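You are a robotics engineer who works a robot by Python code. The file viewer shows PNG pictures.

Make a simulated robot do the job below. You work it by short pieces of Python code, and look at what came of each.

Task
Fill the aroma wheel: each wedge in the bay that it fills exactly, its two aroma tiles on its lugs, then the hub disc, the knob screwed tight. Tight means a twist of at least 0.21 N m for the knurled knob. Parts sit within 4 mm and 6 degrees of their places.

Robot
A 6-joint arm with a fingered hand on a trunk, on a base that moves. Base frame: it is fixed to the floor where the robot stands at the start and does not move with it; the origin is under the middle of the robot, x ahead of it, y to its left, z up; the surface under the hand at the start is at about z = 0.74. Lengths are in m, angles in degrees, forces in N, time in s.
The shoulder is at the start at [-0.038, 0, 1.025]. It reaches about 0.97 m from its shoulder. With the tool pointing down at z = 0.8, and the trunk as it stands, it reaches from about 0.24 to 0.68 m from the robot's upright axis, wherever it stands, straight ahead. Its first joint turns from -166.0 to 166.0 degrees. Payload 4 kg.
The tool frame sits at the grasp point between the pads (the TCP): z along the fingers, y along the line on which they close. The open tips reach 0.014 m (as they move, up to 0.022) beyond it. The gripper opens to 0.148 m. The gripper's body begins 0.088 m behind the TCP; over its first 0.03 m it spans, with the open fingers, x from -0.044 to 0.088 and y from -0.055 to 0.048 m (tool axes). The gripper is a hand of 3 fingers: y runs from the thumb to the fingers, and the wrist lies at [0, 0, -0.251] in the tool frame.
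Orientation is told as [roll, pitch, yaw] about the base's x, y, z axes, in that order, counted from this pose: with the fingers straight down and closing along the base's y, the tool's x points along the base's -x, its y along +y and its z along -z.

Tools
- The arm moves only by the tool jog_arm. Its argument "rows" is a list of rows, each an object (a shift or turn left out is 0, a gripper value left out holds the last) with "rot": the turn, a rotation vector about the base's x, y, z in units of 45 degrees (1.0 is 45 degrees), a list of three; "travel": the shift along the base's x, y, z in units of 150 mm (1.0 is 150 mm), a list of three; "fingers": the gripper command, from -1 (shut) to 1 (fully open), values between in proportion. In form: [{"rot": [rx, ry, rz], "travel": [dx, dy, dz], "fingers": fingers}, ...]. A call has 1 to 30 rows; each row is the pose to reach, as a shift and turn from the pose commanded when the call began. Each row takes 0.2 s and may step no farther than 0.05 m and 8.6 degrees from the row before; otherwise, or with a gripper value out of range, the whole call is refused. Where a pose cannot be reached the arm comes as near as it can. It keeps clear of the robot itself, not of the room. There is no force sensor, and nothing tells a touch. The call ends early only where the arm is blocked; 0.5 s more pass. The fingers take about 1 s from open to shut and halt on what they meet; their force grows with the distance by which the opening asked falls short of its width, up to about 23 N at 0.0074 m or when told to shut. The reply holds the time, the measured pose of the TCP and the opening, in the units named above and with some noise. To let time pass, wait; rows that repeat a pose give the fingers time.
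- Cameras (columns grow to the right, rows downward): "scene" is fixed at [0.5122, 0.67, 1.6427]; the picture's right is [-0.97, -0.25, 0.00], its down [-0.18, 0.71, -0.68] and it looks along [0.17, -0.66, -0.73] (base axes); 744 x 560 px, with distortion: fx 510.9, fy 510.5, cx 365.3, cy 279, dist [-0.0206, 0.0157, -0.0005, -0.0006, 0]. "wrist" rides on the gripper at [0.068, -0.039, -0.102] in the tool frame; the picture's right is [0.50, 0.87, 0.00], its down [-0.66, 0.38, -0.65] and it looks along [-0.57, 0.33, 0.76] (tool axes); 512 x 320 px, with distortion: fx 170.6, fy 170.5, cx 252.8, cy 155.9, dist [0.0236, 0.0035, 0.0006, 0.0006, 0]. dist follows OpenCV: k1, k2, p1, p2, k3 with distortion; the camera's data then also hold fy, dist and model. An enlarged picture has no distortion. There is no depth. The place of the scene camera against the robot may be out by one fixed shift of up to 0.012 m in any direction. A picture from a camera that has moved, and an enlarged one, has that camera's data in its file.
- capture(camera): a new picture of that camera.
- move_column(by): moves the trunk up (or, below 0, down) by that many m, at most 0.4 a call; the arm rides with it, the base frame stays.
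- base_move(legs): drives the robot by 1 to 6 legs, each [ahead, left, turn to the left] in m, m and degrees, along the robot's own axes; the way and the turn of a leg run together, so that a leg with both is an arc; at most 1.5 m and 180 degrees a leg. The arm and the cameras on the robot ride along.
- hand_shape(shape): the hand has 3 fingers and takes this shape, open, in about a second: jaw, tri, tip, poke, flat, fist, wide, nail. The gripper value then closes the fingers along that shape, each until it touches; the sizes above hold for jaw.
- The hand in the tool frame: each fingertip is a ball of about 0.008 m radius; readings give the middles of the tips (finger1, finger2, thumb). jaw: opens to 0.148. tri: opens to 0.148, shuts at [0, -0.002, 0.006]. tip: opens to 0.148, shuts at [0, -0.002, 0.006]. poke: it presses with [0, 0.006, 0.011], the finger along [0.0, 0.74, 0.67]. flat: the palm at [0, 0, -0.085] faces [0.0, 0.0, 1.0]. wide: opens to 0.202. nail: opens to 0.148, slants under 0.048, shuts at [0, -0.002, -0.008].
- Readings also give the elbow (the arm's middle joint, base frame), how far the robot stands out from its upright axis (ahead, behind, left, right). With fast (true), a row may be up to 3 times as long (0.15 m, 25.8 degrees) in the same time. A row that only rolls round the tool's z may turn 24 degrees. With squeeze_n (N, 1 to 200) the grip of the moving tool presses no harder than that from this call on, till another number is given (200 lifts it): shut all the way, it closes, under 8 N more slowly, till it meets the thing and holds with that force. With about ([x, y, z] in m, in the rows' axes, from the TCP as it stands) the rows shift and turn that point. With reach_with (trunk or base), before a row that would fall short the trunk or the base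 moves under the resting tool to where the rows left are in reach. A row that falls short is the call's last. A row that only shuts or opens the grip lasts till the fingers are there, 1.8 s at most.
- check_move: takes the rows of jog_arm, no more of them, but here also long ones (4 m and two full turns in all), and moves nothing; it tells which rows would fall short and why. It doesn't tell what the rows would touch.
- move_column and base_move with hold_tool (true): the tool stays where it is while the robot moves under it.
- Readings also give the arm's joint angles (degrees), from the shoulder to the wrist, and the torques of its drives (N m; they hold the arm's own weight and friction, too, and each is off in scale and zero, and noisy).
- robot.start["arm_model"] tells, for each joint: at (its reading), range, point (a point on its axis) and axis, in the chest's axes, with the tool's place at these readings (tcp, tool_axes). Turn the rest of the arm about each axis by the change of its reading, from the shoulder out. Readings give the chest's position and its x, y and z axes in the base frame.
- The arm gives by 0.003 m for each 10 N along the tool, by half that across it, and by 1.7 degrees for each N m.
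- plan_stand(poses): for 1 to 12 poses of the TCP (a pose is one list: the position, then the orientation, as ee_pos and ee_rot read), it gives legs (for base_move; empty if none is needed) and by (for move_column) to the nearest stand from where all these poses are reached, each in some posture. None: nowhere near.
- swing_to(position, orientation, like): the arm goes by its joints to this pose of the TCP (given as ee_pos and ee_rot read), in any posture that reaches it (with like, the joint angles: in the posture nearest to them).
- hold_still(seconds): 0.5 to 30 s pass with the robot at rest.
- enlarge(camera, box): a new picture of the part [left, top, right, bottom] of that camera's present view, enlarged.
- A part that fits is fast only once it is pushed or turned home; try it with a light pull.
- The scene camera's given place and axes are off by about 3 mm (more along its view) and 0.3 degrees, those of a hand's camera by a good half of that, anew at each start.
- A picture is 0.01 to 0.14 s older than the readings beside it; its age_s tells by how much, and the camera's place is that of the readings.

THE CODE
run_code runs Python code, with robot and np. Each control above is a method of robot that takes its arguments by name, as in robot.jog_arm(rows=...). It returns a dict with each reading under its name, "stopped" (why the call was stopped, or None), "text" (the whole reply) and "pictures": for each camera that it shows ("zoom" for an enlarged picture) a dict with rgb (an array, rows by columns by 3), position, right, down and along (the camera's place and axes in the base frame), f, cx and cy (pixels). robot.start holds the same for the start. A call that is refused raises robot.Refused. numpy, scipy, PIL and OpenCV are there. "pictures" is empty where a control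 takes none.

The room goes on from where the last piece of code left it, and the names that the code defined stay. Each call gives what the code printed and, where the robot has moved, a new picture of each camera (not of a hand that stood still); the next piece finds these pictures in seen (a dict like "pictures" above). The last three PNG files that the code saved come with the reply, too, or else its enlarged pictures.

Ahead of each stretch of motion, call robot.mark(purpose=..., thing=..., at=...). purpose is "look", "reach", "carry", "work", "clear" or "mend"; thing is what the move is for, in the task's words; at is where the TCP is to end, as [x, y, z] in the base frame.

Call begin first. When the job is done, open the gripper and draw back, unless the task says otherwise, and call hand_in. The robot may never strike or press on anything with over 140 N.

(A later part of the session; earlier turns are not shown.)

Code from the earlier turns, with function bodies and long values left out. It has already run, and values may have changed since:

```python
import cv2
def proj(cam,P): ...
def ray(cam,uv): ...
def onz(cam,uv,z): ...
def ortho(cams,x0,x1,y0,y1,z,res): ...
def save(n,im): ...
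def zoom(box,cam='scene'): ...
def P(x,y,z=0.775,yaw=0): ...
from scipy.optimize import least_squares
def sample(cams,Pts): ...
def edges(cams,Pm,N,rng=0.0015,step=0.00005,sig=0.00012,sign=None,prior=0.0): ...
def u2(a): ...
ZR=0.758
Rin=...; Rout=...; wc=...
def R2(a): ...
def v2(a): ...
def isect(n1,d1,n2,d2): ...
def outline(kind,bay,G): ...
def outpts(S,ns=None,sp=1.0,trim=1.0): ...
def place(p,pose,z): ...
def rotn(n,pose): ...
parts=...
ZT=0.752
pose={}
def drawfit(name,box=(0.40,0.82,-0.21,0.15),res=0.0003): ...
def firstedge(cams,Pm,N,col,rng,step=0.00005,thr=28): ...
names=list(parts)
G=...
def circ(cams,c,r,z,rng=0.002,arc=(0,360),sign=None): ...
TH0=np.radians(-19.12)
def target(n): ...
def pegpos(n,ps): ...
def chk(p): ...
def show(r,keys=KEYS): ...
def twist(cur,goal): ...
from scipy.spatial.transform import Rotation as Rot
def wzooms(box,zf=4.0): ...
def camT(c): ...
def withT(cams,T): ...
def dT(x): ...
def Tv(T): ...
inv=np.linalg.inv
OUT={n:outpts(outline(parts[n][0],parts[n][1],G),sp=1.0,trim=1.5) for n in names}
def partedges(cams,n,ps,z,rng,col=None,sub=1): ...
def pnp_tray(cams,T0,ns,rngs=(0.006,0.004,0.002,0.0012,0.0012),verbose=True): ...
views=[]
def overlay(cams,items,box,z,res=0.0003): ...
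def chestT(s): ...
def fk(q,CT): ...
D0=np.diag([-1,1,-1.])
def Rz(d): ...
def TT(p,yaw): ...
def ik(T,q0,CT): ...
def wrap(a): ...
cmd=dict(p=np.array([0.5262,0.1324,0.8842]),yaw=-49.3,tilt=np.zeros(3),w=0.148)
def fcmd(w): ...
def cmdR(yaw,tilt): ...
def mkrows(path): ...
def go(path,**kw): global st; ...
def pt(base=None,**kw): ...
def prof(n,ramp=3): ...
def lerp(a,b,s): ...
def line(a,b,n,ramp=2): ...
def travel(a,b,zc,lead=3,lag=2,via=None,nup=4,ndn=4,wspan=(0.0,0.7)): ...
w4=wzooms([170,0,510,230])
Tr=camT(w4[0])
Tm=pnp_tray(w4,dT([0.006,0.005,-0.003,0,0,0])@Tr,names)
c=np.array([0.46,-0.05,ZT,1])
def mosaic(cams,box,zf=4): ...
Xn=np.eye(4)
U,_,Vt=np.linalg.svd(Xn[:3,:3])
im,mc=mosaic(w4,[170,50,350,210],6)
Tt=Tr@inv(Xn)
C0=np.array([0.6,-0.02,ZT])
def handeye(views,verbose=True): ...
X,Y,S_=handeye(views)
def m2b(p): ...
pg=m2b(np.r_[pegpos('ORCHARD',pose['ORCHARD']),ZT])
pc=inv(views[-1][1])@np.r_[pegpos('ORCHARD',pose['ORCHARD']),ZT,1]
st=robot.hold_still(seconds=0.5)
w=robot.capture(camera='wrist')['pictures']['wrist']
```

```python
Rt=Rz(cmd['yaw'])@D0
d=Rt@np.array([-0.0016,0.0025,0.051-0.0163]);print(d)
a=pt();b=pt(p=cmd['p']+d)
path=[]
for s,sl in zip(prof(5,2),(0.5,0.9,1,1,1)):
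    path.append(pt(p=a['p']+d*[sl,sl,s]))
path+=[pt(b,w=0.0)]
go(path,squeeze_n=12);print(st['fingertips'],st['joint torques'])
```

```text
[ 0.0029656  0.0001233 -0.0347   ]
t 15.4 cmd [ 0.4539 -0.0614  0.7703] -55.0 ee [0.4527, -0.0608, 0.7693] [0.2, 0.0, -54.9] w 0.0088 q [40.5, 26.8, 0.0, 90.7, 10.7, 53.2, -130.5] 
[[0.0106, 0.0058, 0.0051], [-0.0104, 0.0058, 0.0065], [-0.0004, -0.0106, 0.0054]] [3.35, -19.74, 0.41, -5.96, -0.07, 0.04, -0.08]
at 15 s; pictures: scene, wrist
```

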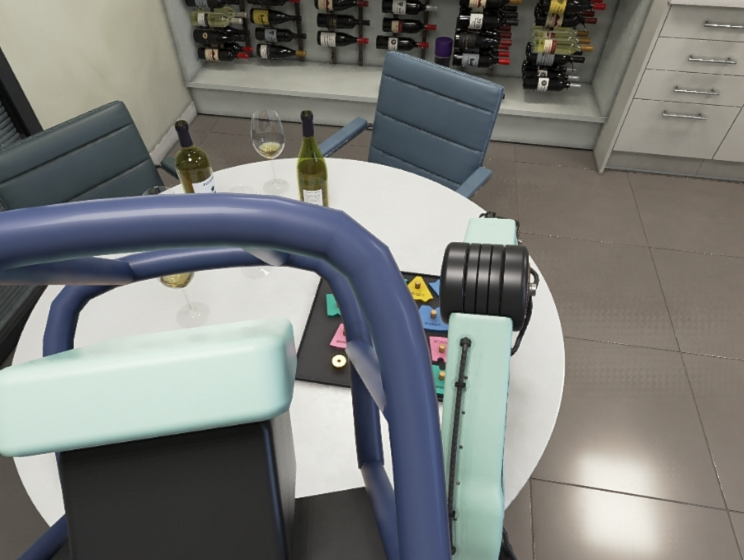

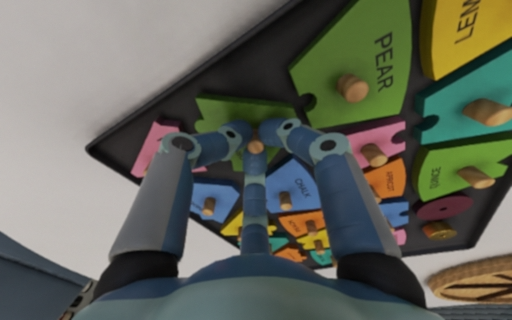

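```python
w5=wzooms([170,0,510,230])
Tr=camT(w5[0]);Tm=pnp_tray(w5,dT([0.006,0.005,-0.003,0,0,0])@Tr,[n for n in names if n!='ORCHARD']);views.append((Tr,Tm))
X,Y,S_=handeye(views)
def poseT(ps,z):
    T=np.eye(4);T[:2,:2]=R2(ps[2]);T[:3,3]=[ps[0],ps[1],z];return T
PEGU={'W':0.0496,'O':0.1133,'V':0.1133}
def fitpart(cams,n,Tcp,rngs=(0.004,0.002,0.0012,0.001),tiltsd=3.0,verbose=True,col=None):
    """Tcp: part frame (origin at the wheel's centre, top face z=0) in the camera; 6-dof edge fit"""
    T=inv(Tcp);ctr=dT([PEGU[parts[n][0]],0,0,0,0,0])
    for rng in rngs:
        E,Pm,N,c=partedges(withT(cams,T),n,np.zeros(3),0.,rng,col=col)
        rc=(E-T[:3,3])@T[:3,:3]
        def f(x):
            Tn=ctr@dT(x*0.001)@inv(ctr)@T;d=rc@Tn[:3,:3].T;q=Tn[:3,3]+d*((-Tn[2,3])/d[:,2])[:,None]
            return np.r_[((q-Pm)*N).sum(1)*1000,x[3:5]/17.45/tiltsd*0.15]
        r=least_squares(f,np.zeros(6),loss='cauchy',f_scale=rng*120);T=ctr@dT(r.x*0.001)@inv(ctr)@T
    sd=np.sqrt(np.diag(inv(r.jac.T@r.jac)))*0.1
    if verbose: print(n,'pts',len(E),'med',np.median(abs(r.fun)).round(3),'sd mm',sd[:3].round(2),'deg',(sd[3:]/17.45).round(2))
    return inv(T),(E,Pm,N)
def desc(T,n):
    p=(T@[PEGU[parts[n][0]],0,0,1])[:3];return p.round(4),'yaw',np.degrees(np.arctan2(T[1,0],T[0,0])).round(2),'tilt',np.degrees([-T[1,2],T[0,2]]).round(2)
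n='ORCHARD';Tcp,ob=fitpart(w5,n,inv(Tm)@poseT(pose[n],ZT))
print('map',desc(Tm@Tcp,n),'was',desc(poseT(pose[n],ZT),n));print('tool',(Xn@X@Tcp@[0.0496,0,0,1])[:3].round(4))
def drawparts(cams,items,box,zf=6):
    im,mc=mosaic(withT(cams,np.eye(4)),box,zf)
    for Q in items:
        for uv in proj(mc,Q): cv2.circle(im,tuple(np.round(uv).astype(int).tolist()),1,(255,0,0),-1)
    return im
def xf(T,Q): return Q@T[:3,:3].T+T[:3,3]
def out3(n,z=0.): return place(OUT[n][0],np.zeros(3),z)
save('a.png',drawparts(w5,[xf(Tcp,out3(n))],[170,60,350,210]))
```

```text
n 752 med 0.078
X(cam) [-0.44 -0.1  -0.09 -0.17 -0.08 -0.14] in tool [-0.1  -0.45 -0.01] Y [-4.57 -6.41  3.    0.04 -0.12 -0.07] s 3.2
sd [0.84 1.17 1.27 0.06 0.08 0.09 0.77 0.77 1.6  0.05 0.06 0.11 1.95]
[[ 0.56  0.4   0.23 -0.04 -0.02 -0.06]
 [-0.62 -0.34  0.04  0.    0.02  0.01]
 [-0.16  0.18  0.43  0.01  0.1  -0.01]
 [-0.25 -0.23 -0.24  0.06  0.02  0.06]
 [-0.26 -0.17  0.26 -0.01 -0.06  0.02]
 [ 0.74  0.16 -0.71 -0.01 -0.08 -0.03]]
ORCHARD pts 69 med 0.024 sd mm [0.08 0.1  0.13] deg [0.18 0.23 0.14]
map (array([ 0.4587, -0.0543,  0.7532]), 'yaw', np.float64(-86.78), 'tilt', array([0.39, 0.06])) was (array([ 0.4575, -0.056 ,  0.752 ]), 'yaw', np.float64(-85.09), 'tilt', array([-0.,  0.]))
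tool [0.0008 0.0012 0.014 ]
at 15 s; pictures: a.png
```

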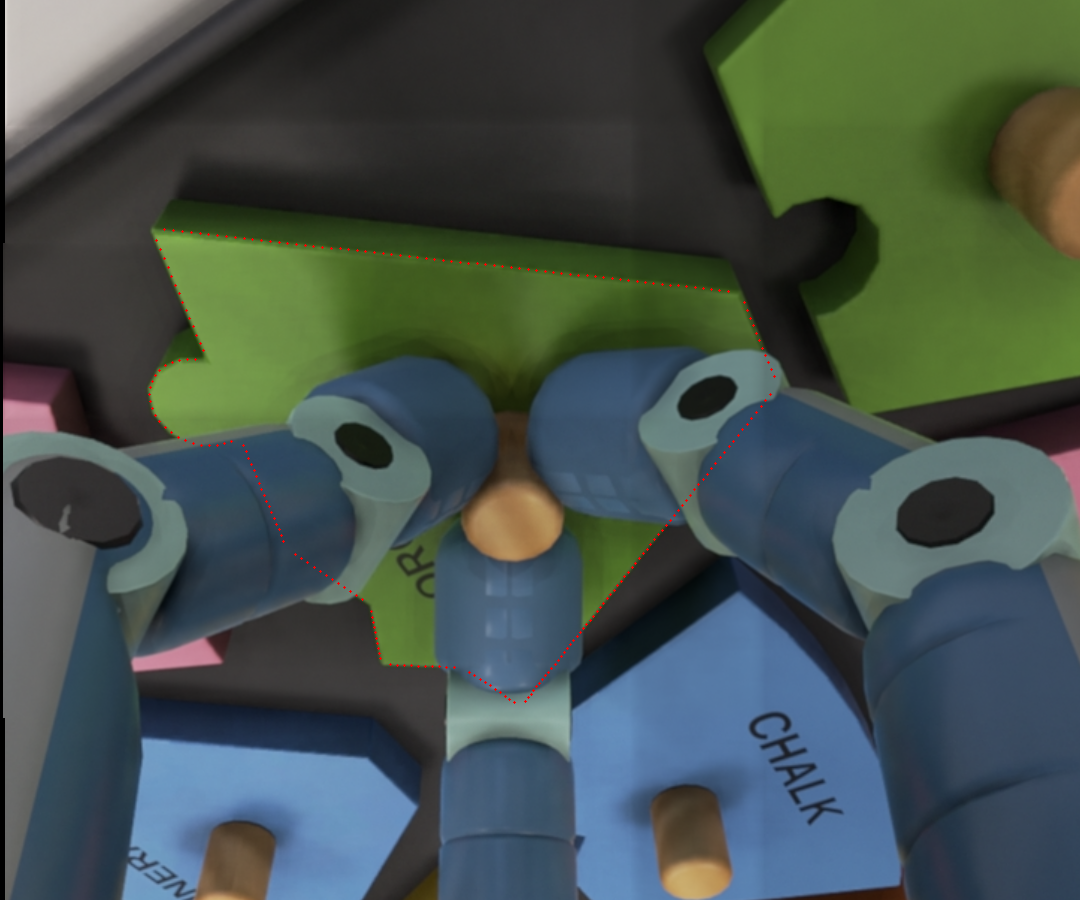

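```python
n='ORCHARD';tg=target(n)
pb=m2b(np.r_[pegpos(n,tg)+0.003*v2(tg[2]),ZR]);print(pb)
robot.mark(purpose='carry',thing='ORCHARD wedge',at=[pb[0],pb[1],0.777])
b=pt(p=[pb[0]+0.001,pb[1],0.800],yaw=cmd['yaw']+wrap(np.degrees(tg[2])+86.8))
path=travel(pt(),b,0.822,lead=3,lag=2);print(len(path))
go(path);print(st['fingertips'],st['joint torques'])
```

```text
[0.98236768 0.2971666  0.76201989]
22
t 20.3 cmd [0.9834 0.2972 0.8   ] -141.82 ee [0.9827, 0.2981, 0.8017] [-0.1, 0.0, -141.6] w 0.0 q [-32.3, 28.3, 0.0, 80.0, -7.9, 61.0, 37.9] 
[[0.0057, 0.0046, 0.0056], [-0.0055, 0.0044, 0.0054], [0.0004, -0.0062, 0.0051]] [-1.62, -21.43, 0.39, -6.16, 0.04, -0.01, -0.07]
at 20 s; pictures: scene, wrist
```

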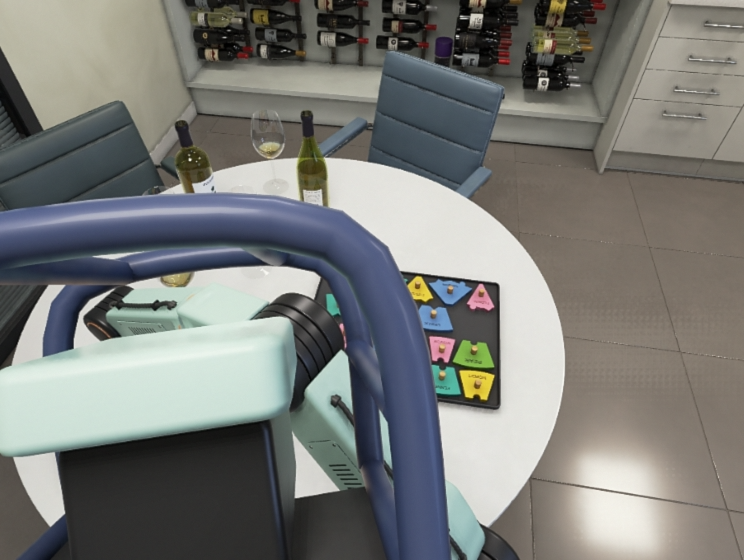

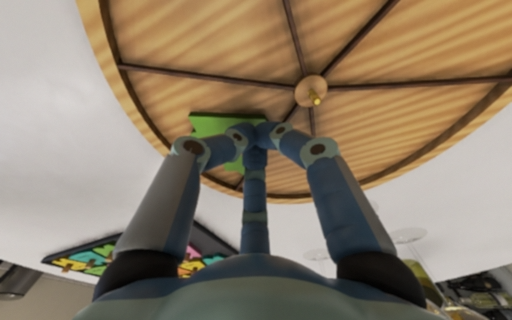

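```python
Tcp0=Tcp.copy()
w6=wzooms([70,0,510,230])
save('a.png',drawparts(w6,[xf(Tcp0,out3(n))],[170,60,350,210]))
save('b.png',drawparts(w6,[],[60,0,512,230],2.5))
print(robot.check_move(rows=[{'travel':[0,0,0]}])['text'])
```

```text
every row is in reach
fingertips at the last pose, as now bent (base frame): [[0.99, 0.298, 0.794], [0.981, 0.291, 0.794], [0.979, 0.302, 0.794]]
at 20 s; pictures: scene, wrist, a.png, b.png
```

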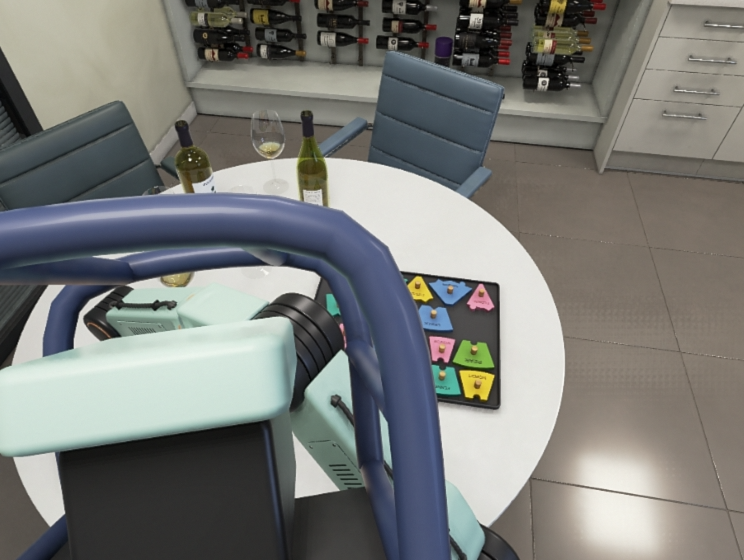

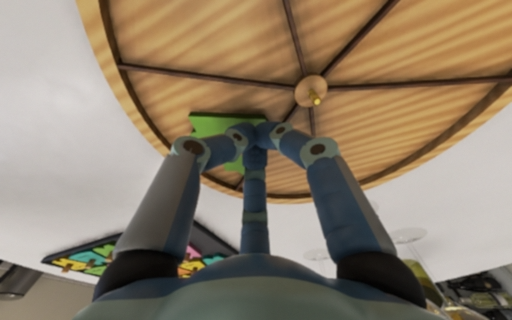

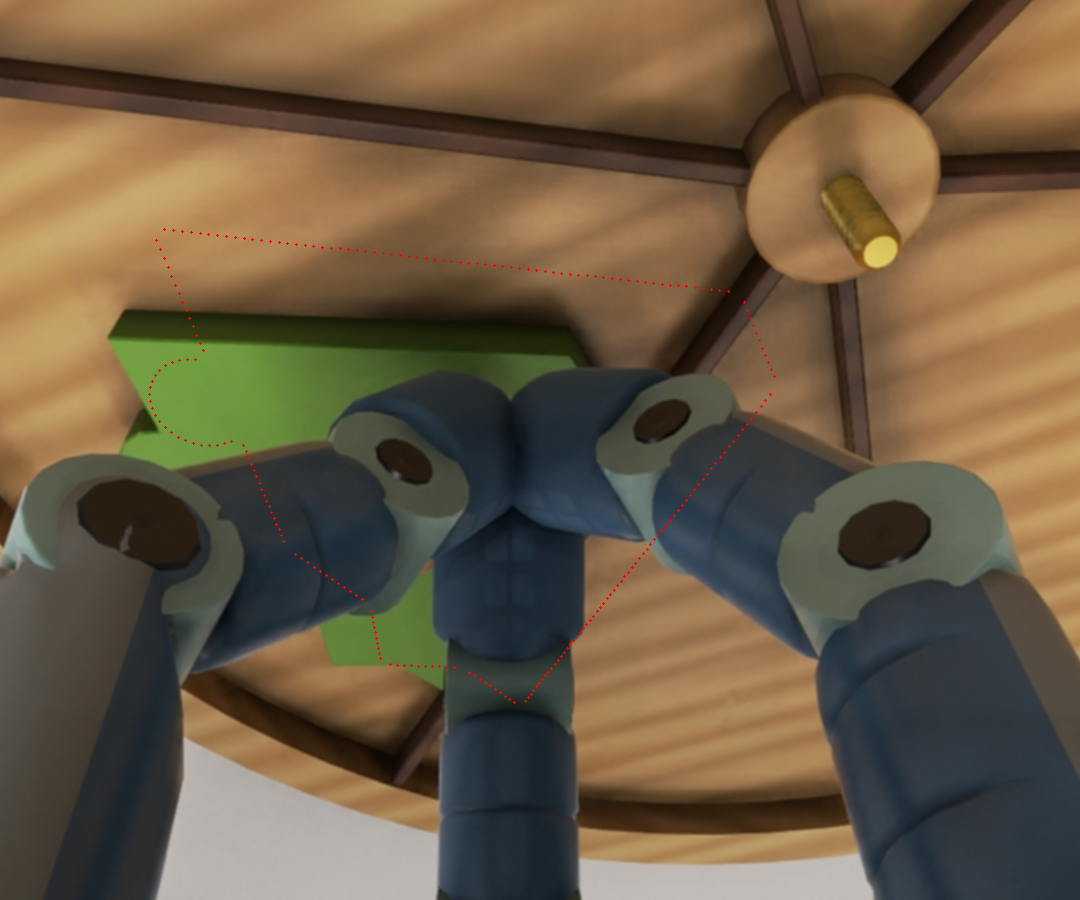

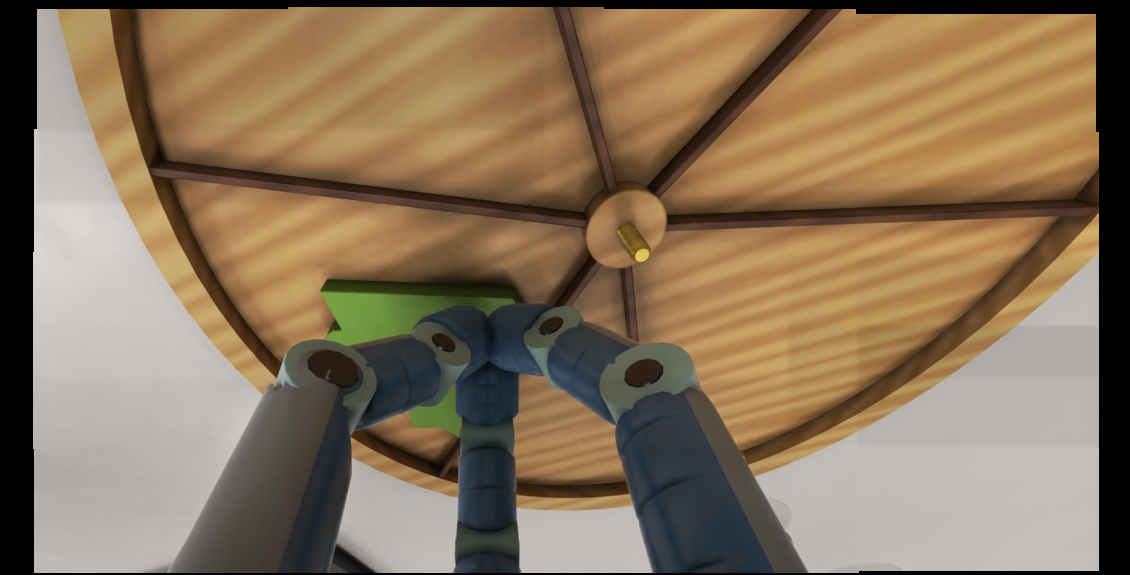

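```python
DIV=np.radians([0,51,114,171,240,285])+TH0
HR,HD,HH,HP=0.0088,0.007,0.009,0.009   # heights over the wheel floor: rim, divider, hub, part
ZF=ZR-HR
def wheelmodel(cpos):
    """edge points in the wheel frame (origin: centre, floor z=0, map axes); N points from dark/inner to light/outer"""
    Ps=[];Ns=[];K=[]
    a=np.radians(np.arange(0,360,1.5));N=u2(a)
    Ps+=[Rin*N+[0,0,HR],Rout*N+[0,0,HR]];Ns+=[N,N];K+=[0]*len(a)+[1]*len(a)
    rr=np.arange(0.017,0.146,0.0015)[:,None]
    for d in DIV:
        t=u2(d);n_=u2(d+np.pi/2);side=cpos@n_
        for sg in (1,-1):
            z=0. if sg*side>0.0015 else HD
            Ps.append(rr*t+sg*0.0015*n_+[0,0,z]);Ns.append(np.tile(sg*n_,(len(rr),1)));K+=[2 if z else 3]*len(rr)
    return np.vstack(Ps),np.vstack(Ns),np.array(K)
def iswood(c):
    r,g,b=np.moveaxis(c,-1,0);return (r>85)&(g/(r+1e-6)>0.58)&(g/(r+1e-6)<0.88)&(b/(r+1e-6)>0.25)&(b/(r+1e-6)<0.62)
def isdark(c):
    r,g,b=np.moveaxis(c,-1,0);return (r<125)&(r>g)&(r>b*1.15)
def iswhite(c): return (c.min(-1)>110)&(c.max(-1)-c.min(-1)<35)
def wheeledges(cs,rng):
    cp=cs[0]['position'];Pm,N,K=wheelmodel(cp)
    keep=np.linalg.norm(Pm-cp,axis=1)<0.30
    facing=((Pm-cp)*N).sum(1)>0.008
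    keep&=(K>=2)|facing;Pm,N,K=Pm[keep],N[keep],K[keep]
    E,s,ok=edges(cs,Pm,N,rng,step=max(0.00005,rng/30),sig=max(0.00015,rng/12),sign=np.ones(len(Pm)))
    ci=np.nan_to_num(sample(cs,E-0.0007*N));co=np.nan_to_num(sample(cs,E+0.0007*N))
    ok&=np.where(K==1,iswood(ci)&iswhite(co),iswood(co)&(ci[:,0]<0.8*co[:,0])&(ci[:,0]>ci[:,2]*1.15)&(ci[:,0]>ci[:,1]))
    return E[ok],Pm[ok],N[ok],K[ok]
def solvecam(T,E,Pm,N,fs,ctr):
    rc=(E-T[:3,3])@T[:3,:3];dist=np.linalg.norm(rc,axis=1);wt=np.minimum(1,0.15/dist);C=dT(np.r_[ctr,0,0,0])
    def f(x):
        Tn=C@dT(x*0.001)@inv(C)@T;d=rc@Tn[:3,:3].T;q=Tn[:3,3]+d*((Pm[:,2]-Tn[2,3])/d[:,2])[:,None]
        return np.r_[((q-Pm)*N).sum(1)*1000*wt,x[3:]*0.01]
    r=least_squares(f,np.zeros(6),loss='cauchy',f_scale=fs)
    return C@dT(r.x*0.001)@inv(C)@T,r
def pnp_wheel(cams,T0,rngs=(0.006,0.004,0.002,0.0012,0.001),verbose=True):
    T=T0.copy()
    for rng in rngs:
        E,Pm,N,K=wheeledges(withT(cams,T),rng);T,r=solvecam(T,E,Pm,N,rng*120,Pm.mean(0))
    if verbose: print('wheel',[(int((K==k).sum()),round(float(np.median(r.fun[:-3][K==k])),2)) for k in range(4) if (K==k).any()],'med',np.median(abs(r.fun)).round(3),'sd',(np.sqrt(np.diag(inv(r.jac.T@r.jac)))*0.15/[1,1,1,17.45,17.45,17.45]).round(2))
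    return T,(E,Pm,N,K)
WB=dT(np.r_[m2b(np.r_[wc,ZF]),0,0,np.radians(-0.07)])   # wheel frame in the base frame
Tr=camT(w6[0])@X;Tw,ob=pnp_wheel(w6,inv(WB)@Tr)
WB1=Tr@inv(Tw);print(Tv(WB).round(4),Tv(WB1).round(4))
im=drawparts(w6,[xf(inv(Tw),ob[1])],[60,0,512,230],2.5);save('a.png',im)
save('b.png',ortho(withT(w6,Tw),-0.16,0.04,-0.12,0.08,HP,0.0002))
```

```text
wheel [(99, -0.0), (92, 0.0), (248, -0.04), (218, -0.05)] med 0.041 sd [0.02 0.02 0.02 0.01 0.01 0.01]
[ 1.0348  0.303   0.7533  0.      0.     -0.0012] [ 1.0345  0.3042  0.7545 -0.0004  0.0026 -0.0021]
at 20 s; pictures: a.png, b.png
```

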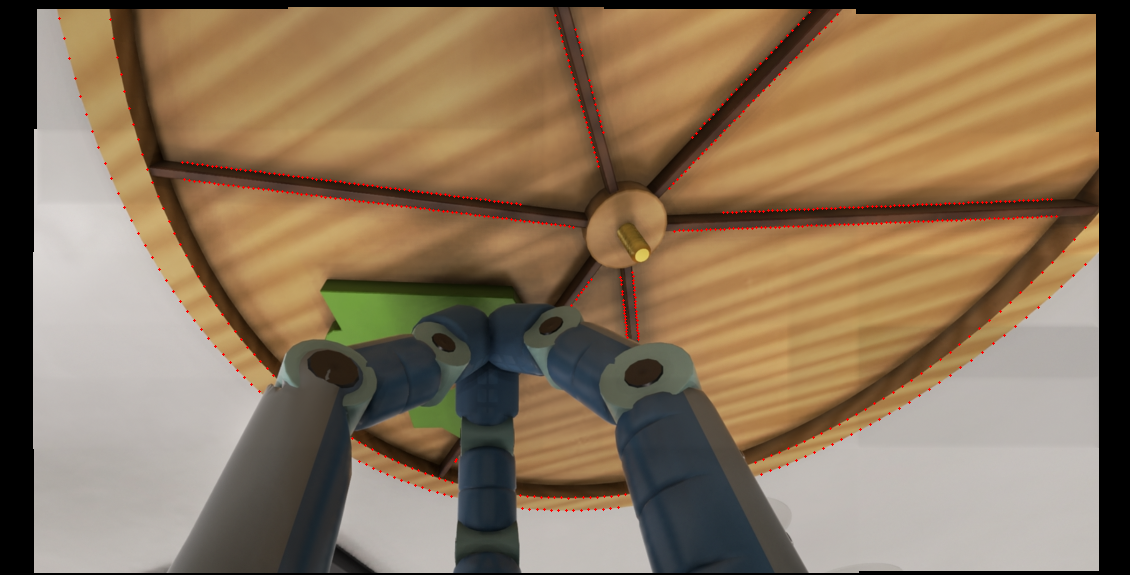

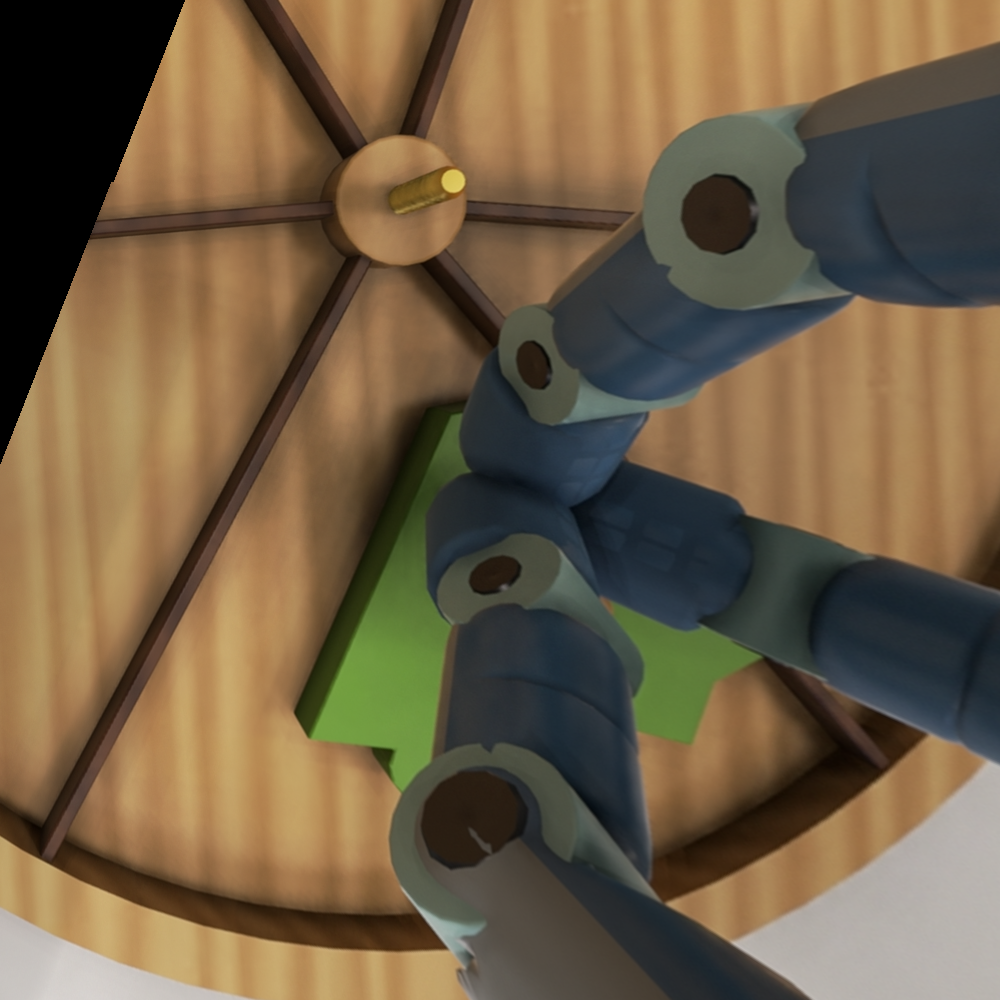

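```python
S=outline('W',69,G);p1=S[0][2]*0.001;th=np.radians(190.7)
ps=np.r_[np.array([-0.107,0.0184])-R2(th)@p1,th]
Tcp,ob=fitpart(w6,n,inv(Tw)@poseT(ps,HP),rngs=(0.005,0.004,0.003,0.002,0.0012,0.001),tiltsd=8)
Twp=Tw@Tcp;print(desc(Twp,n),'target',desc(poseT(np.r_[0,0,target(n)[2]],HP),n))
Q=xf(Twp,out3(n,-0.009));print('bottom z range',Q[:,2].min().round(4),Q[:,2].max().round(4))
print('to right divider',(Q[:,:2]@v2(DIV[4]+np.pi/2)).max().round(4))
save('a.png',drawparts(w6,[xf(Tcp,out3(n)),xf(Tcp,ob[0]+[0,0,-0.009])],[170,60,350,210]))
```

```text
ORCHARD pts 84 med 0.023 sd mm [0.3  0.08 0.4 ] deg [0.34 0.23 0.21]
(array([-0.0768, -0.024 ,  0.0084]), 'yaw', np.float64(-168.48), 'tilt', array([-0.92, -0.55])) target (array([-0.0493, -0.0055,  0.009 ]), 'yaw', np.float64(-173.62), 'tilt', array([-0.,  0.]))
bottom z range -0.0016 0.0001
to right divider -0.0023
at 20 s; pictures: a.png
```

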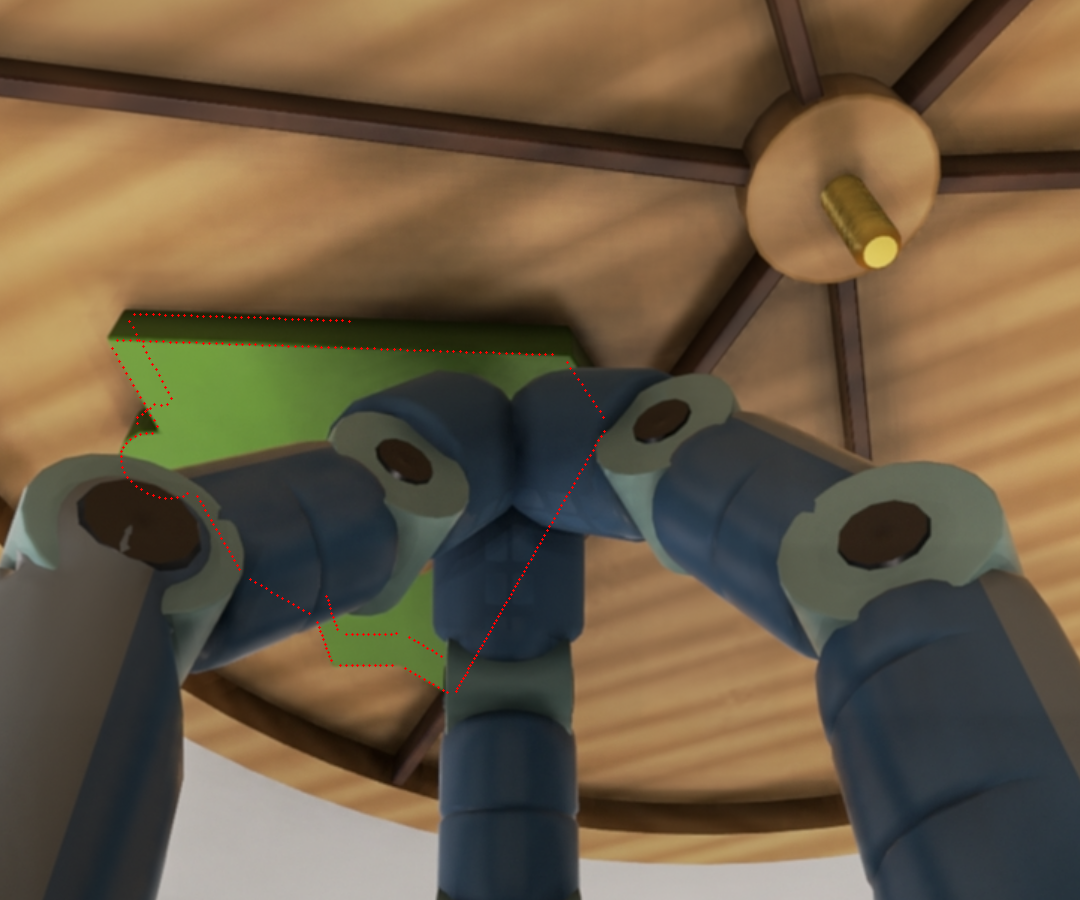

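```python
def fitflat(cs,n,ps,z,rngs=(0.003,0.002,0.0012,0.001),freez=False,verbose=True):
    cp=cs[0]['position'];ps=np.array(ps,float);u=PEGU[parts[n][0]]
    for rng in rngs:
        E,Pm,N,c=partedges(cs,n,ps,z,rng)
        if len(E)<10: 
            print(n,'not seen');return ps,z,None
        pl=(Pm[:,:2]-ps[:2])@R2(ps[2]);nl=N[:,:2]@R2(ps[2]);d=E-cp;pg=ps[:2]+u*v2(ps[2])
        def un(x):
            th=ps[2]+x[2]/40;return np.r_[pg+x[:2]*0.001-u*v2(th),th],z+x[3]*0.001
        def f(x):
            p2,z2=un(x);q=cp+d*((z2-cp[2])/d[:,2])[:,None]
            return np.r_[((((q[:,:2]-p2[:2])@R2(p2[2])-pl)*nl).sum(1))*1000,x[3]*(0.01 if freez else 100),x[:3]*0.01]
        r=least_squares(f,np.zeros(4),loss='cauchy',f_scale=rng*120);ps,z=un(r.x)
    sd=np.sqrt(np.diag(inv(r.jac.T@r.jac)))*0.1
    if verbose: print(n,'pts',len(E),'med',np.median(abs(r.fun)).round(3),'sd',sd.round(2),'peg',(pegpos(n,ps)*1000).round(2),'yaw',np.degrees(ps[2]).round(2),'z',round(z*1000,2))
    return ps,z,(E,Pm,N)
cs=withT(w6,Tw)
ps,z,ob=fitflat(cs,n,np.r_[Twp[:2,3],np.arctan2(Twp[1,0],Twp[0,0])],HP,freez=True)
for z in (0.009,0.0095,0.010,0.0105):
    ps,z,ob=fitflat(cs,n,ps,z)
    p,nn,_,ids=OUT[n];k=ids==0;Pm=place(p[k],ps,0.);N=rotn(nn[k],ps);E,s,ok=edges(cs,Pm,N,0.001,sign=np.ones(k.sum()))
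    print('  bottom edge offset',np.median(((E-Pm)*N).sum(1)[ok])*1000)
```

```text
ORCHARD pts 82 med 0.03 sd [0.05 0.05 0.03 0.08] peg [-76.01 -23.61] yaw -169.08 z 9.52
ORCHARD pts 83 med 0.064 sd [0.04 0.03 0.04 0.  ] peg [-76.32 -23.85] yaw -169.12 z 9.0
  bottom edge offset 0.6198766195565287
ORCHARD pts 82 med 0.029 sd [0.02 0.02 0.03 0.  ] peg [-76.02 -23.62] yaw -169.08 z 9.5
  bottom edge offset 0.309054292099943
ORCHARD pts 82 med 0.041 sd [0.02 0.03 0.02 0.  ] peg [-75.74 -23.41] yaw -169.08 z 10.0
  bottom edge offset 0.0073365149689998185
ORCHARD pts 83 med 0.047 sd [0.02 0.03 0.03 0.  ] peg [-75.45 -23.23] yaw -169.08 z 10.5
  bottom edge offset -0.27880515838577014
at 20 s; pictures: none, as the robot has not moved
```

```python
HP=0.010;XC=Xn@X;GP=np.array([0.0008,0.0012,0.0150])
ps,z,ob=fitflat(cs,n,ps,HP)
Ttool=Tw@inv(XC);print(Tv(Ttool@dT([0,0,0,0,np.pi,0])).round(4))
d=np.r_[pegpos(n,ps),HP]-xf(Ttool,GP);print(d)
robot.mark(purpose='mend',thing='ORCHARD wedge',at=(cmd['p']+d).tolist())
a=pt();lat=np.r_[prof(4,2),np.ones(4)];ver=np.r_[np.zeros(3),prof(5,2)]
path=[pt(p=a['p']+d*[l,l,v],w=0.028) for l,v in zip(lat,ver)]
path+=[pt(path[-1],w=0.008)]
go(path);print(st['fingertips'],st['joint torques'])
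def look(box=(100,0,420,230)): return wzooms(box)
wv=look();Tw,_=pnp_wheel(wv,dT(np.r_[d,0,0,0])@Tw)
Tcp,ob=fitpart(wv,n,inv(Tw)@poseT(ps,HP));print(desc(Tw@Tcp,n),'tool',desc(XC@Tcp,n))
save('a.png',drawparts(wv,[xf(Tcp,out3(n))],[170,60,350,210]))
```

```text
ORCHARD pts 82 med 0.041 sd [0.02 0.03 0.02 0.  ] peg [-75.74 -23.41] yaw -169.08 z 10.0
[-0.0528 -0.007   0.0478 -0.0021  0.0026 -2.4692]
[-0.02426435 -0.01596345 -0.02280602]
t 23.1 cmd [0.9591 0.2812 0.7772] -141.82 ee [0.9589, 0.281, 0.7777] [-0.1, 0.0, -141.6] w 0.0126 q [-29.6, 27.1, 0.0, 85.8, -7.7, 56.0, 35.7] 
[[0.0101, 0.0063, 0.0055], [-0.0111, 0.0056, 0.0054], [-0.0001, -0.0123, 0.0052]] [-1.57, -20.51, 0.3, -5.77, 0.01, 0.03, -0.11]
wheel [(61, -0.01), (54, -0.0), (182, -0.02), (127, -0.03)] med 0.026 sd [0.02 0.02 0.03 0.02 0.02 0.01]
ORCHARD pts 109 med 0.038 sd mm [0.12 0.04 0.12] deg [0.27 0.21 0.13]
(array([-0.0762, -0.0238,  0.0112]), 'yaw', np.float64(-170.38), 'tilt', array([-0.55,  0.07])) tool (array([0.0004, 0.0007, 0.0139]), 'yaw', np.float64(-151.08), 'tilt', array([0.49, 0.38]))
at 23 s; pictures: scene, wrist, a.png
```

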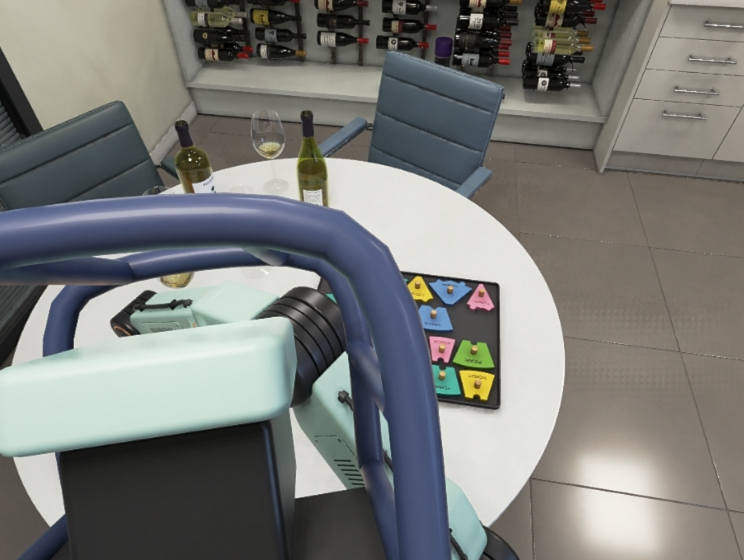

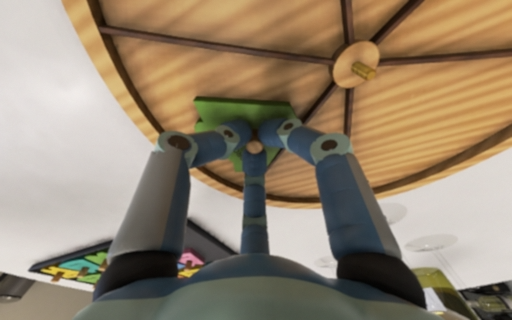

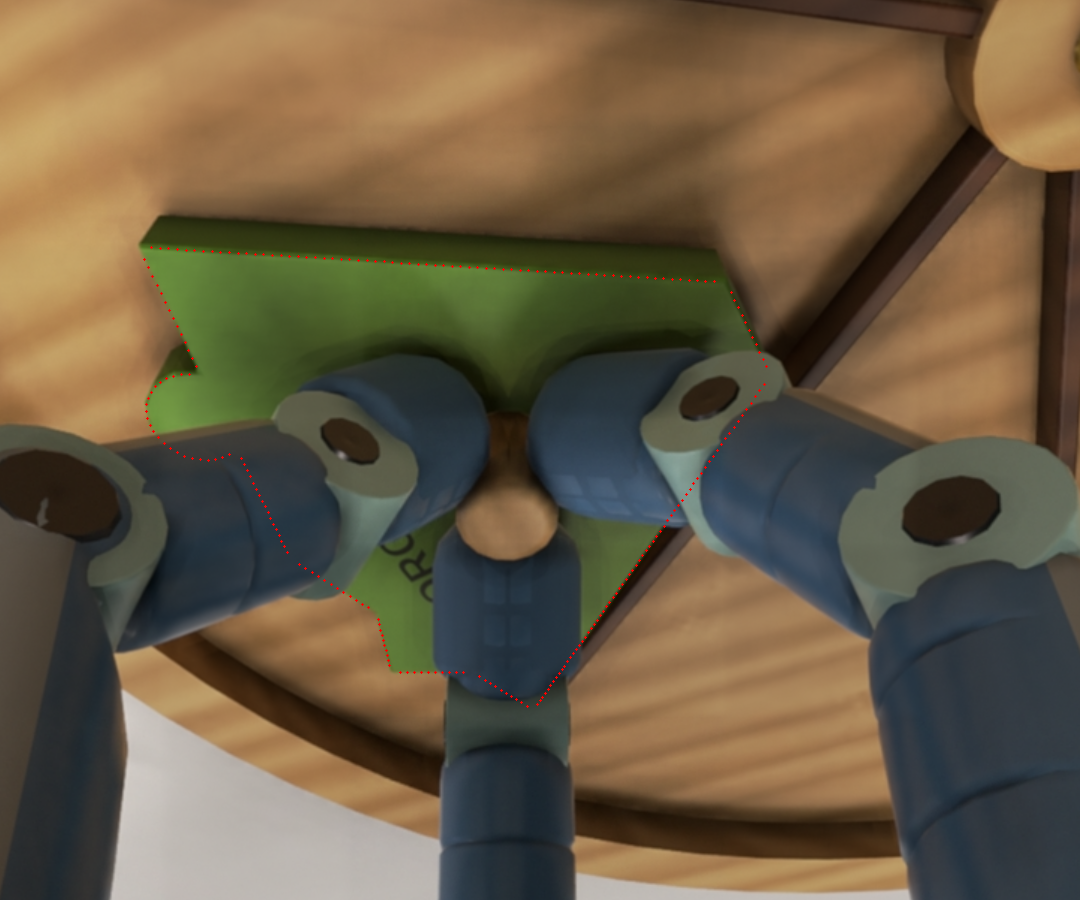

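```python
def yawof(T): return np.degrees(np.arctan2(T[1,0],T[0,0]))
def delta(n,Twp,ps,z):
    """shift of the TCP and turn that bring the held part to the flat pose ps with its top at z"""
    u=PEGU[parts[n][0]];return np.r_[pegpos(n,ps),z]-xf(Twp,np.array([u,0,0])),wrap(np.degrees(ps[2])-yawof(Twp))
def seat(n,dr=0.): 
    a=target(n)[2];return np.r_[dr*v2(a),a]
d,dy=delta(n,Tw@Tcp,seat(n,0.003),HP+0.003);print(d,dy)
robot.mark(purpose='carry',thing='ORCHARD wedge',at=(cmd['p']+d).tolist())
a=pt();lat=np.r_[0,prof(6,2)];ver=np.r_[0.7,np.ones(6)]
go([pt(p=a['p']+d*[l,l,v],yaw=a['yaw']+dy*l) for l,v in zip(lat,ver)]);print(st['fingertips'])
def meas(n,box=(100,0,420,230),dw=None,verbose=True):
    global wv,Tw,Tcp
    wv=look(box);T0=inv(WB1)@camT(wv[0])@X
    Tw,_=pnp_wheel(wv,T0,rngs=(0.004,0.002,0.0012,0.001),verbose=verbose)
    Tcp,ob=fitpart(wv,n,Tcp,verbose=verbose);print('wheel',desc(Tw@Tcp,n),'| tool',desc(XC@Tcp,n))
meas(n)
```

```text
[0.0239321  0.01799104 0.00176334] -3.2395838766417455
t 24.9 cmd [0.983  0.2992 0.779 ] -145.06 ee [0.9829, 0.2978, 0.7805] [0.0, 0.1, -145.0] w 0.0117 q [-32.1, 29.6, 0.0, 81.5, -8.0, 58.0, 41.4] 
[[0.0101, 0.0063, 0.0055], [-0.0111, 0.0056, 0.0054], [-0.0001, -0.0123, 0.0052]]
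wheel [(64, -0.0), (53, 0.0), (148, -0.04), (160, -0.04)] med 0.036 sd [0.02 0.03 0.03 0.01 0.02 0.01]
ORCHARD pts 113 med 0.04 sd mm [0.11 0.04 0.11] deg [0.25 0.21 0.12]
wheel (array([-0.0519, -0.007 ,  0.0118]), 'yaw', np.float64(-173.88), 'tilt', array([-0.88, -0.86])) | tool (array([0.0003, 0.0009, 0.0144]), 'yaw', np.float64(-150.99), 'tilt', array([1.21, 0.02]))
at 25 s; pictures: scene, wrist, 329_zoom.png, 330_zoom.png, 331_zoom.png
```

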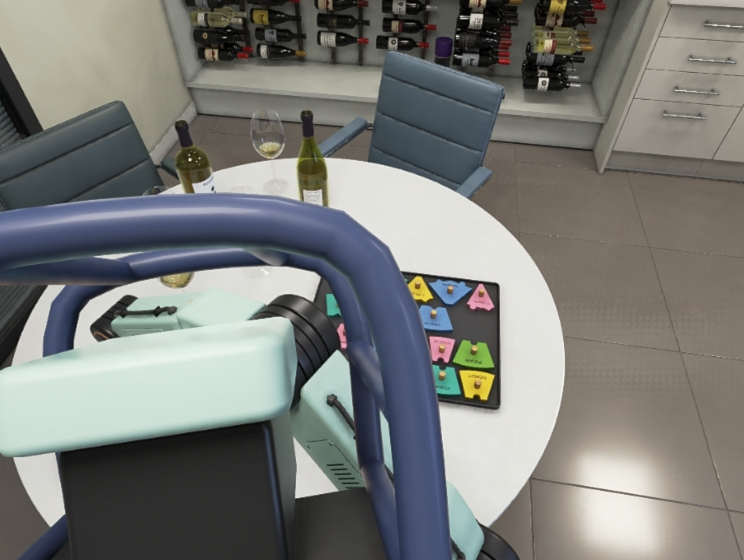

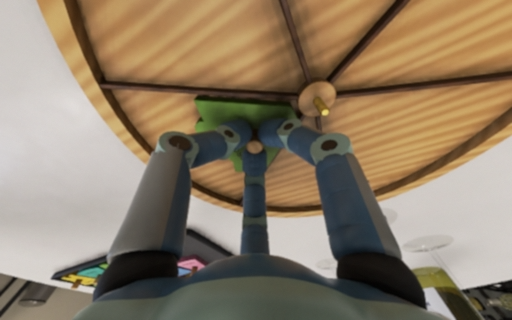

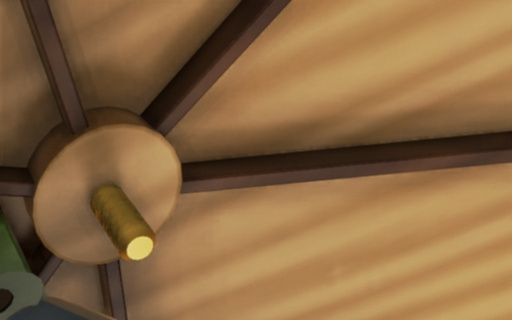

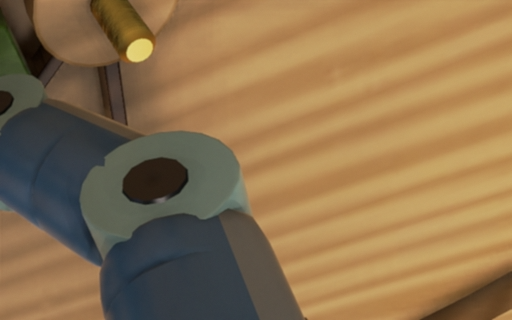

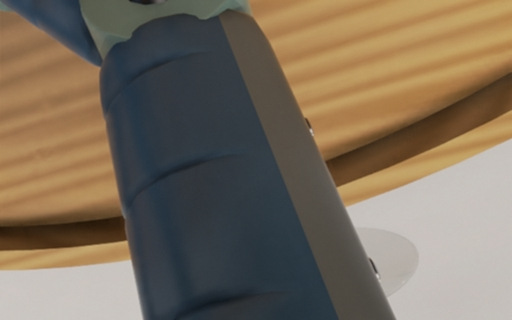

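```python
st=robot.hold_still(seconds=3);print(st['fingertips'],st['grip_width'])
meas(n)
save('a.png',drawparts(wv,[xf(Tcp,out3(n))],[170,60,350,210]))
```

```text
[[0.0101, 0.0063, 0.0055], [-0.0111, 0.0056, 0.0054], [-0.0001, -0.0123, 0.0052]] 0.0113
wheel [(64, 0.0), (52, 0.0), (148, -0.04), (175, -0.04)] med 0.038 sd [0.02 0.02 0.03 0.01 0.02 0.01]
ORCHARD pts 106 med 0.041 sd mm [0.12 0.04 0.13] deg [0.28 0.22 0.14]
wheel (array([-0.0518, -0.0066,  0.0113]), 'yaw', np.float64(-173.9), 'tilt', array([ 0.31, -0.33])) | tool (array([0.0005, 0.0007, 0.0146]), 'yaw', np.float64(-150.86), 'tilt', array([-0.02, -0.31]))
at 28 s; pictures: scene, wrist, a.png
```

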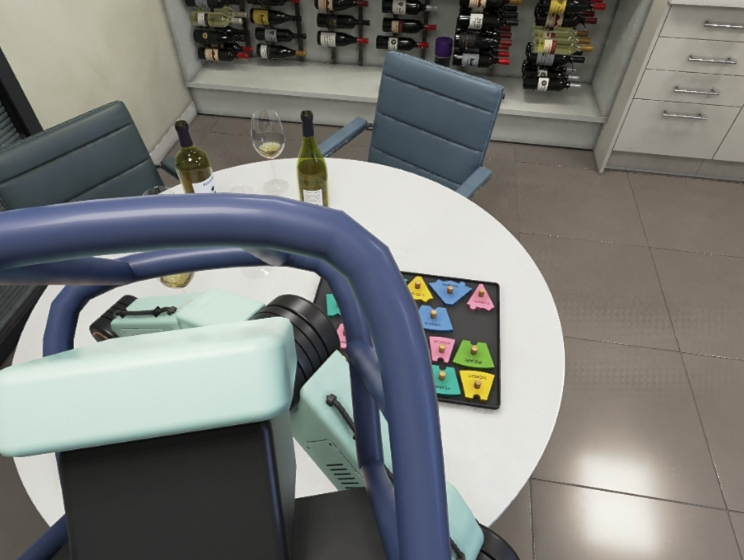

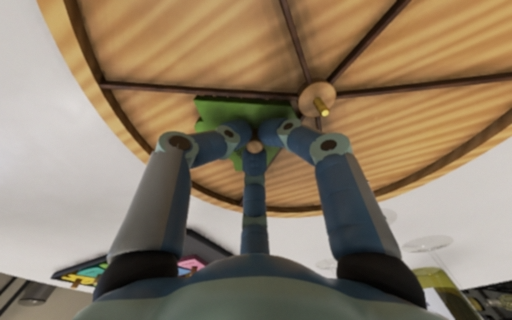

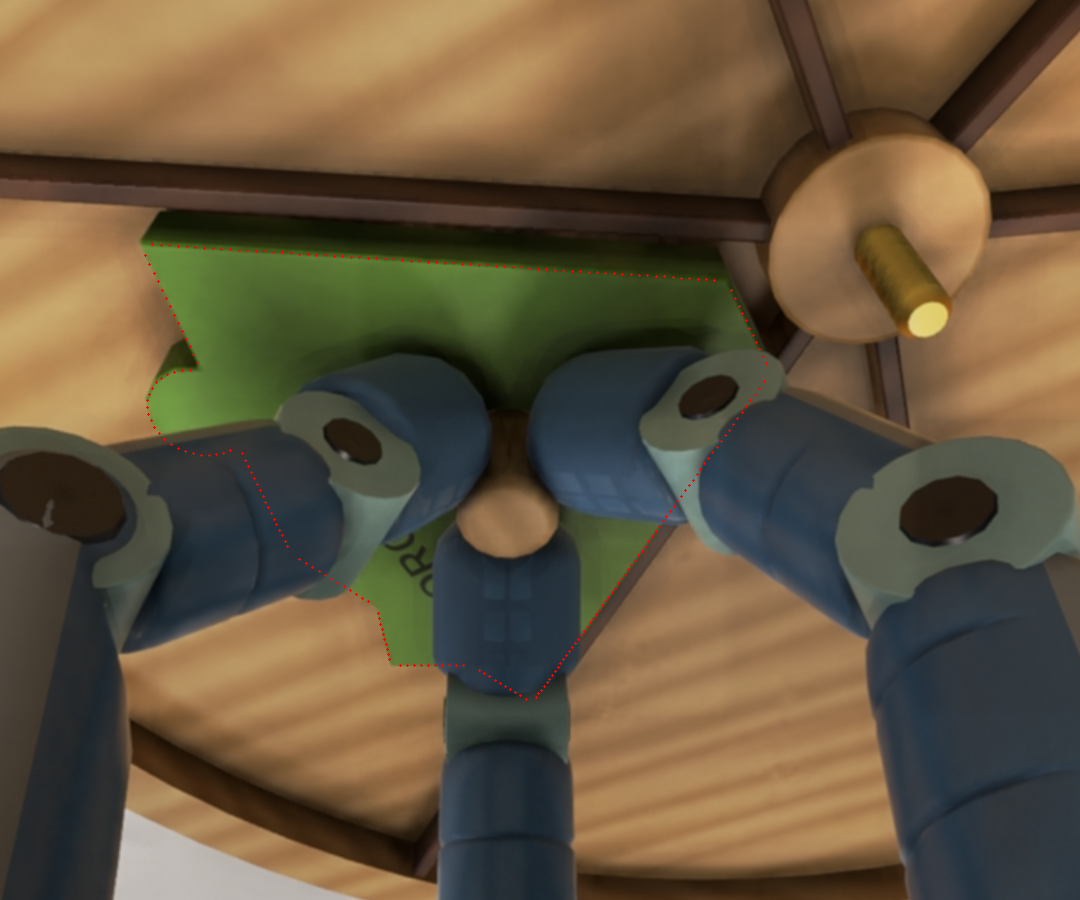

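```python
d,dy=delta(n,Tw@Tcp,seat(n,-0.0007),HP+0.0005);print(d,dy)
robot.mark(purpose='carry',thing='ORCHARD wedge',at=(cmd['p']+d).tolist())
a=pt();b=pt(p=a['p']+d,yaw=a['yaw']+dy)
go(line(a,b,3)+[b,pt(b,w=0.028)]);print(st['fingertips'])
placed={}
def measflat(n,ps,box=(100,0,420,230)):
    global wv,Tw
    wv=look(box);T0=inv(WB1)@camT(wv[0])@X
    Tw,_=pnp_wheel(wv,T0,rngs=(0.004,0.002,0.0012,0.001));cs=withT(wv,Tw)
    p2,z,ob=fitflat(cs,n,ps,HP,freez=True);p2,z,ob=fitflat(cs,n,p2,HP,verbose=False)
    a=target(n)[2];e=(pegpos(n,p2)-pegpos(n,seat(n)))@R2(a)*1000;print(n,'radial,side mm',e.round(2),'yaw err',wrap(np.degrees(p2[2]-a)).round(2))
    placed[n]=p2;return p2
measflat(n,seat(n))
save('a.png',drawparts(wv,[xf(inv(Tw),place(OUT[n][0],placed[n],HP))],[170,60,350,210]))
```

```text
[ 0.00315372  0.00113988 -0.00081502] 0.27926040824206666
t 29.7 cmd [0.9862 0.3003 0.7781] -144.78 ee [0.9865, 0.2991, 0.7781] [0.0, 0.1, -144.9] w 0.0287 q [-32.3, 30.2, 0.0, 80.7, -8.1, 58.3, 41.6] 
[[0.0192, 0.0096, 0.0063], [-0.0196, 0.0105, 0.0049], [0.0006, -0.0218, 0.0057]]
wheel [(62, -0.01), (45, -0.0), (181, -0.02), (170, -0.03)] med 0.031 sd [0.02 0.03 0.04 0.02 0.02 0.01]
ORCHARD pts 122 med 0.039 sd [0.02 0.03 0.03 0.05] peg [-48.84  -5.03] yaw 186.44 z 9.8
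ORCHARD radial,side mm [-0.57 -0.54] yaw err 0.01
at 30 s; pictures: scene, wrist, a.png
```

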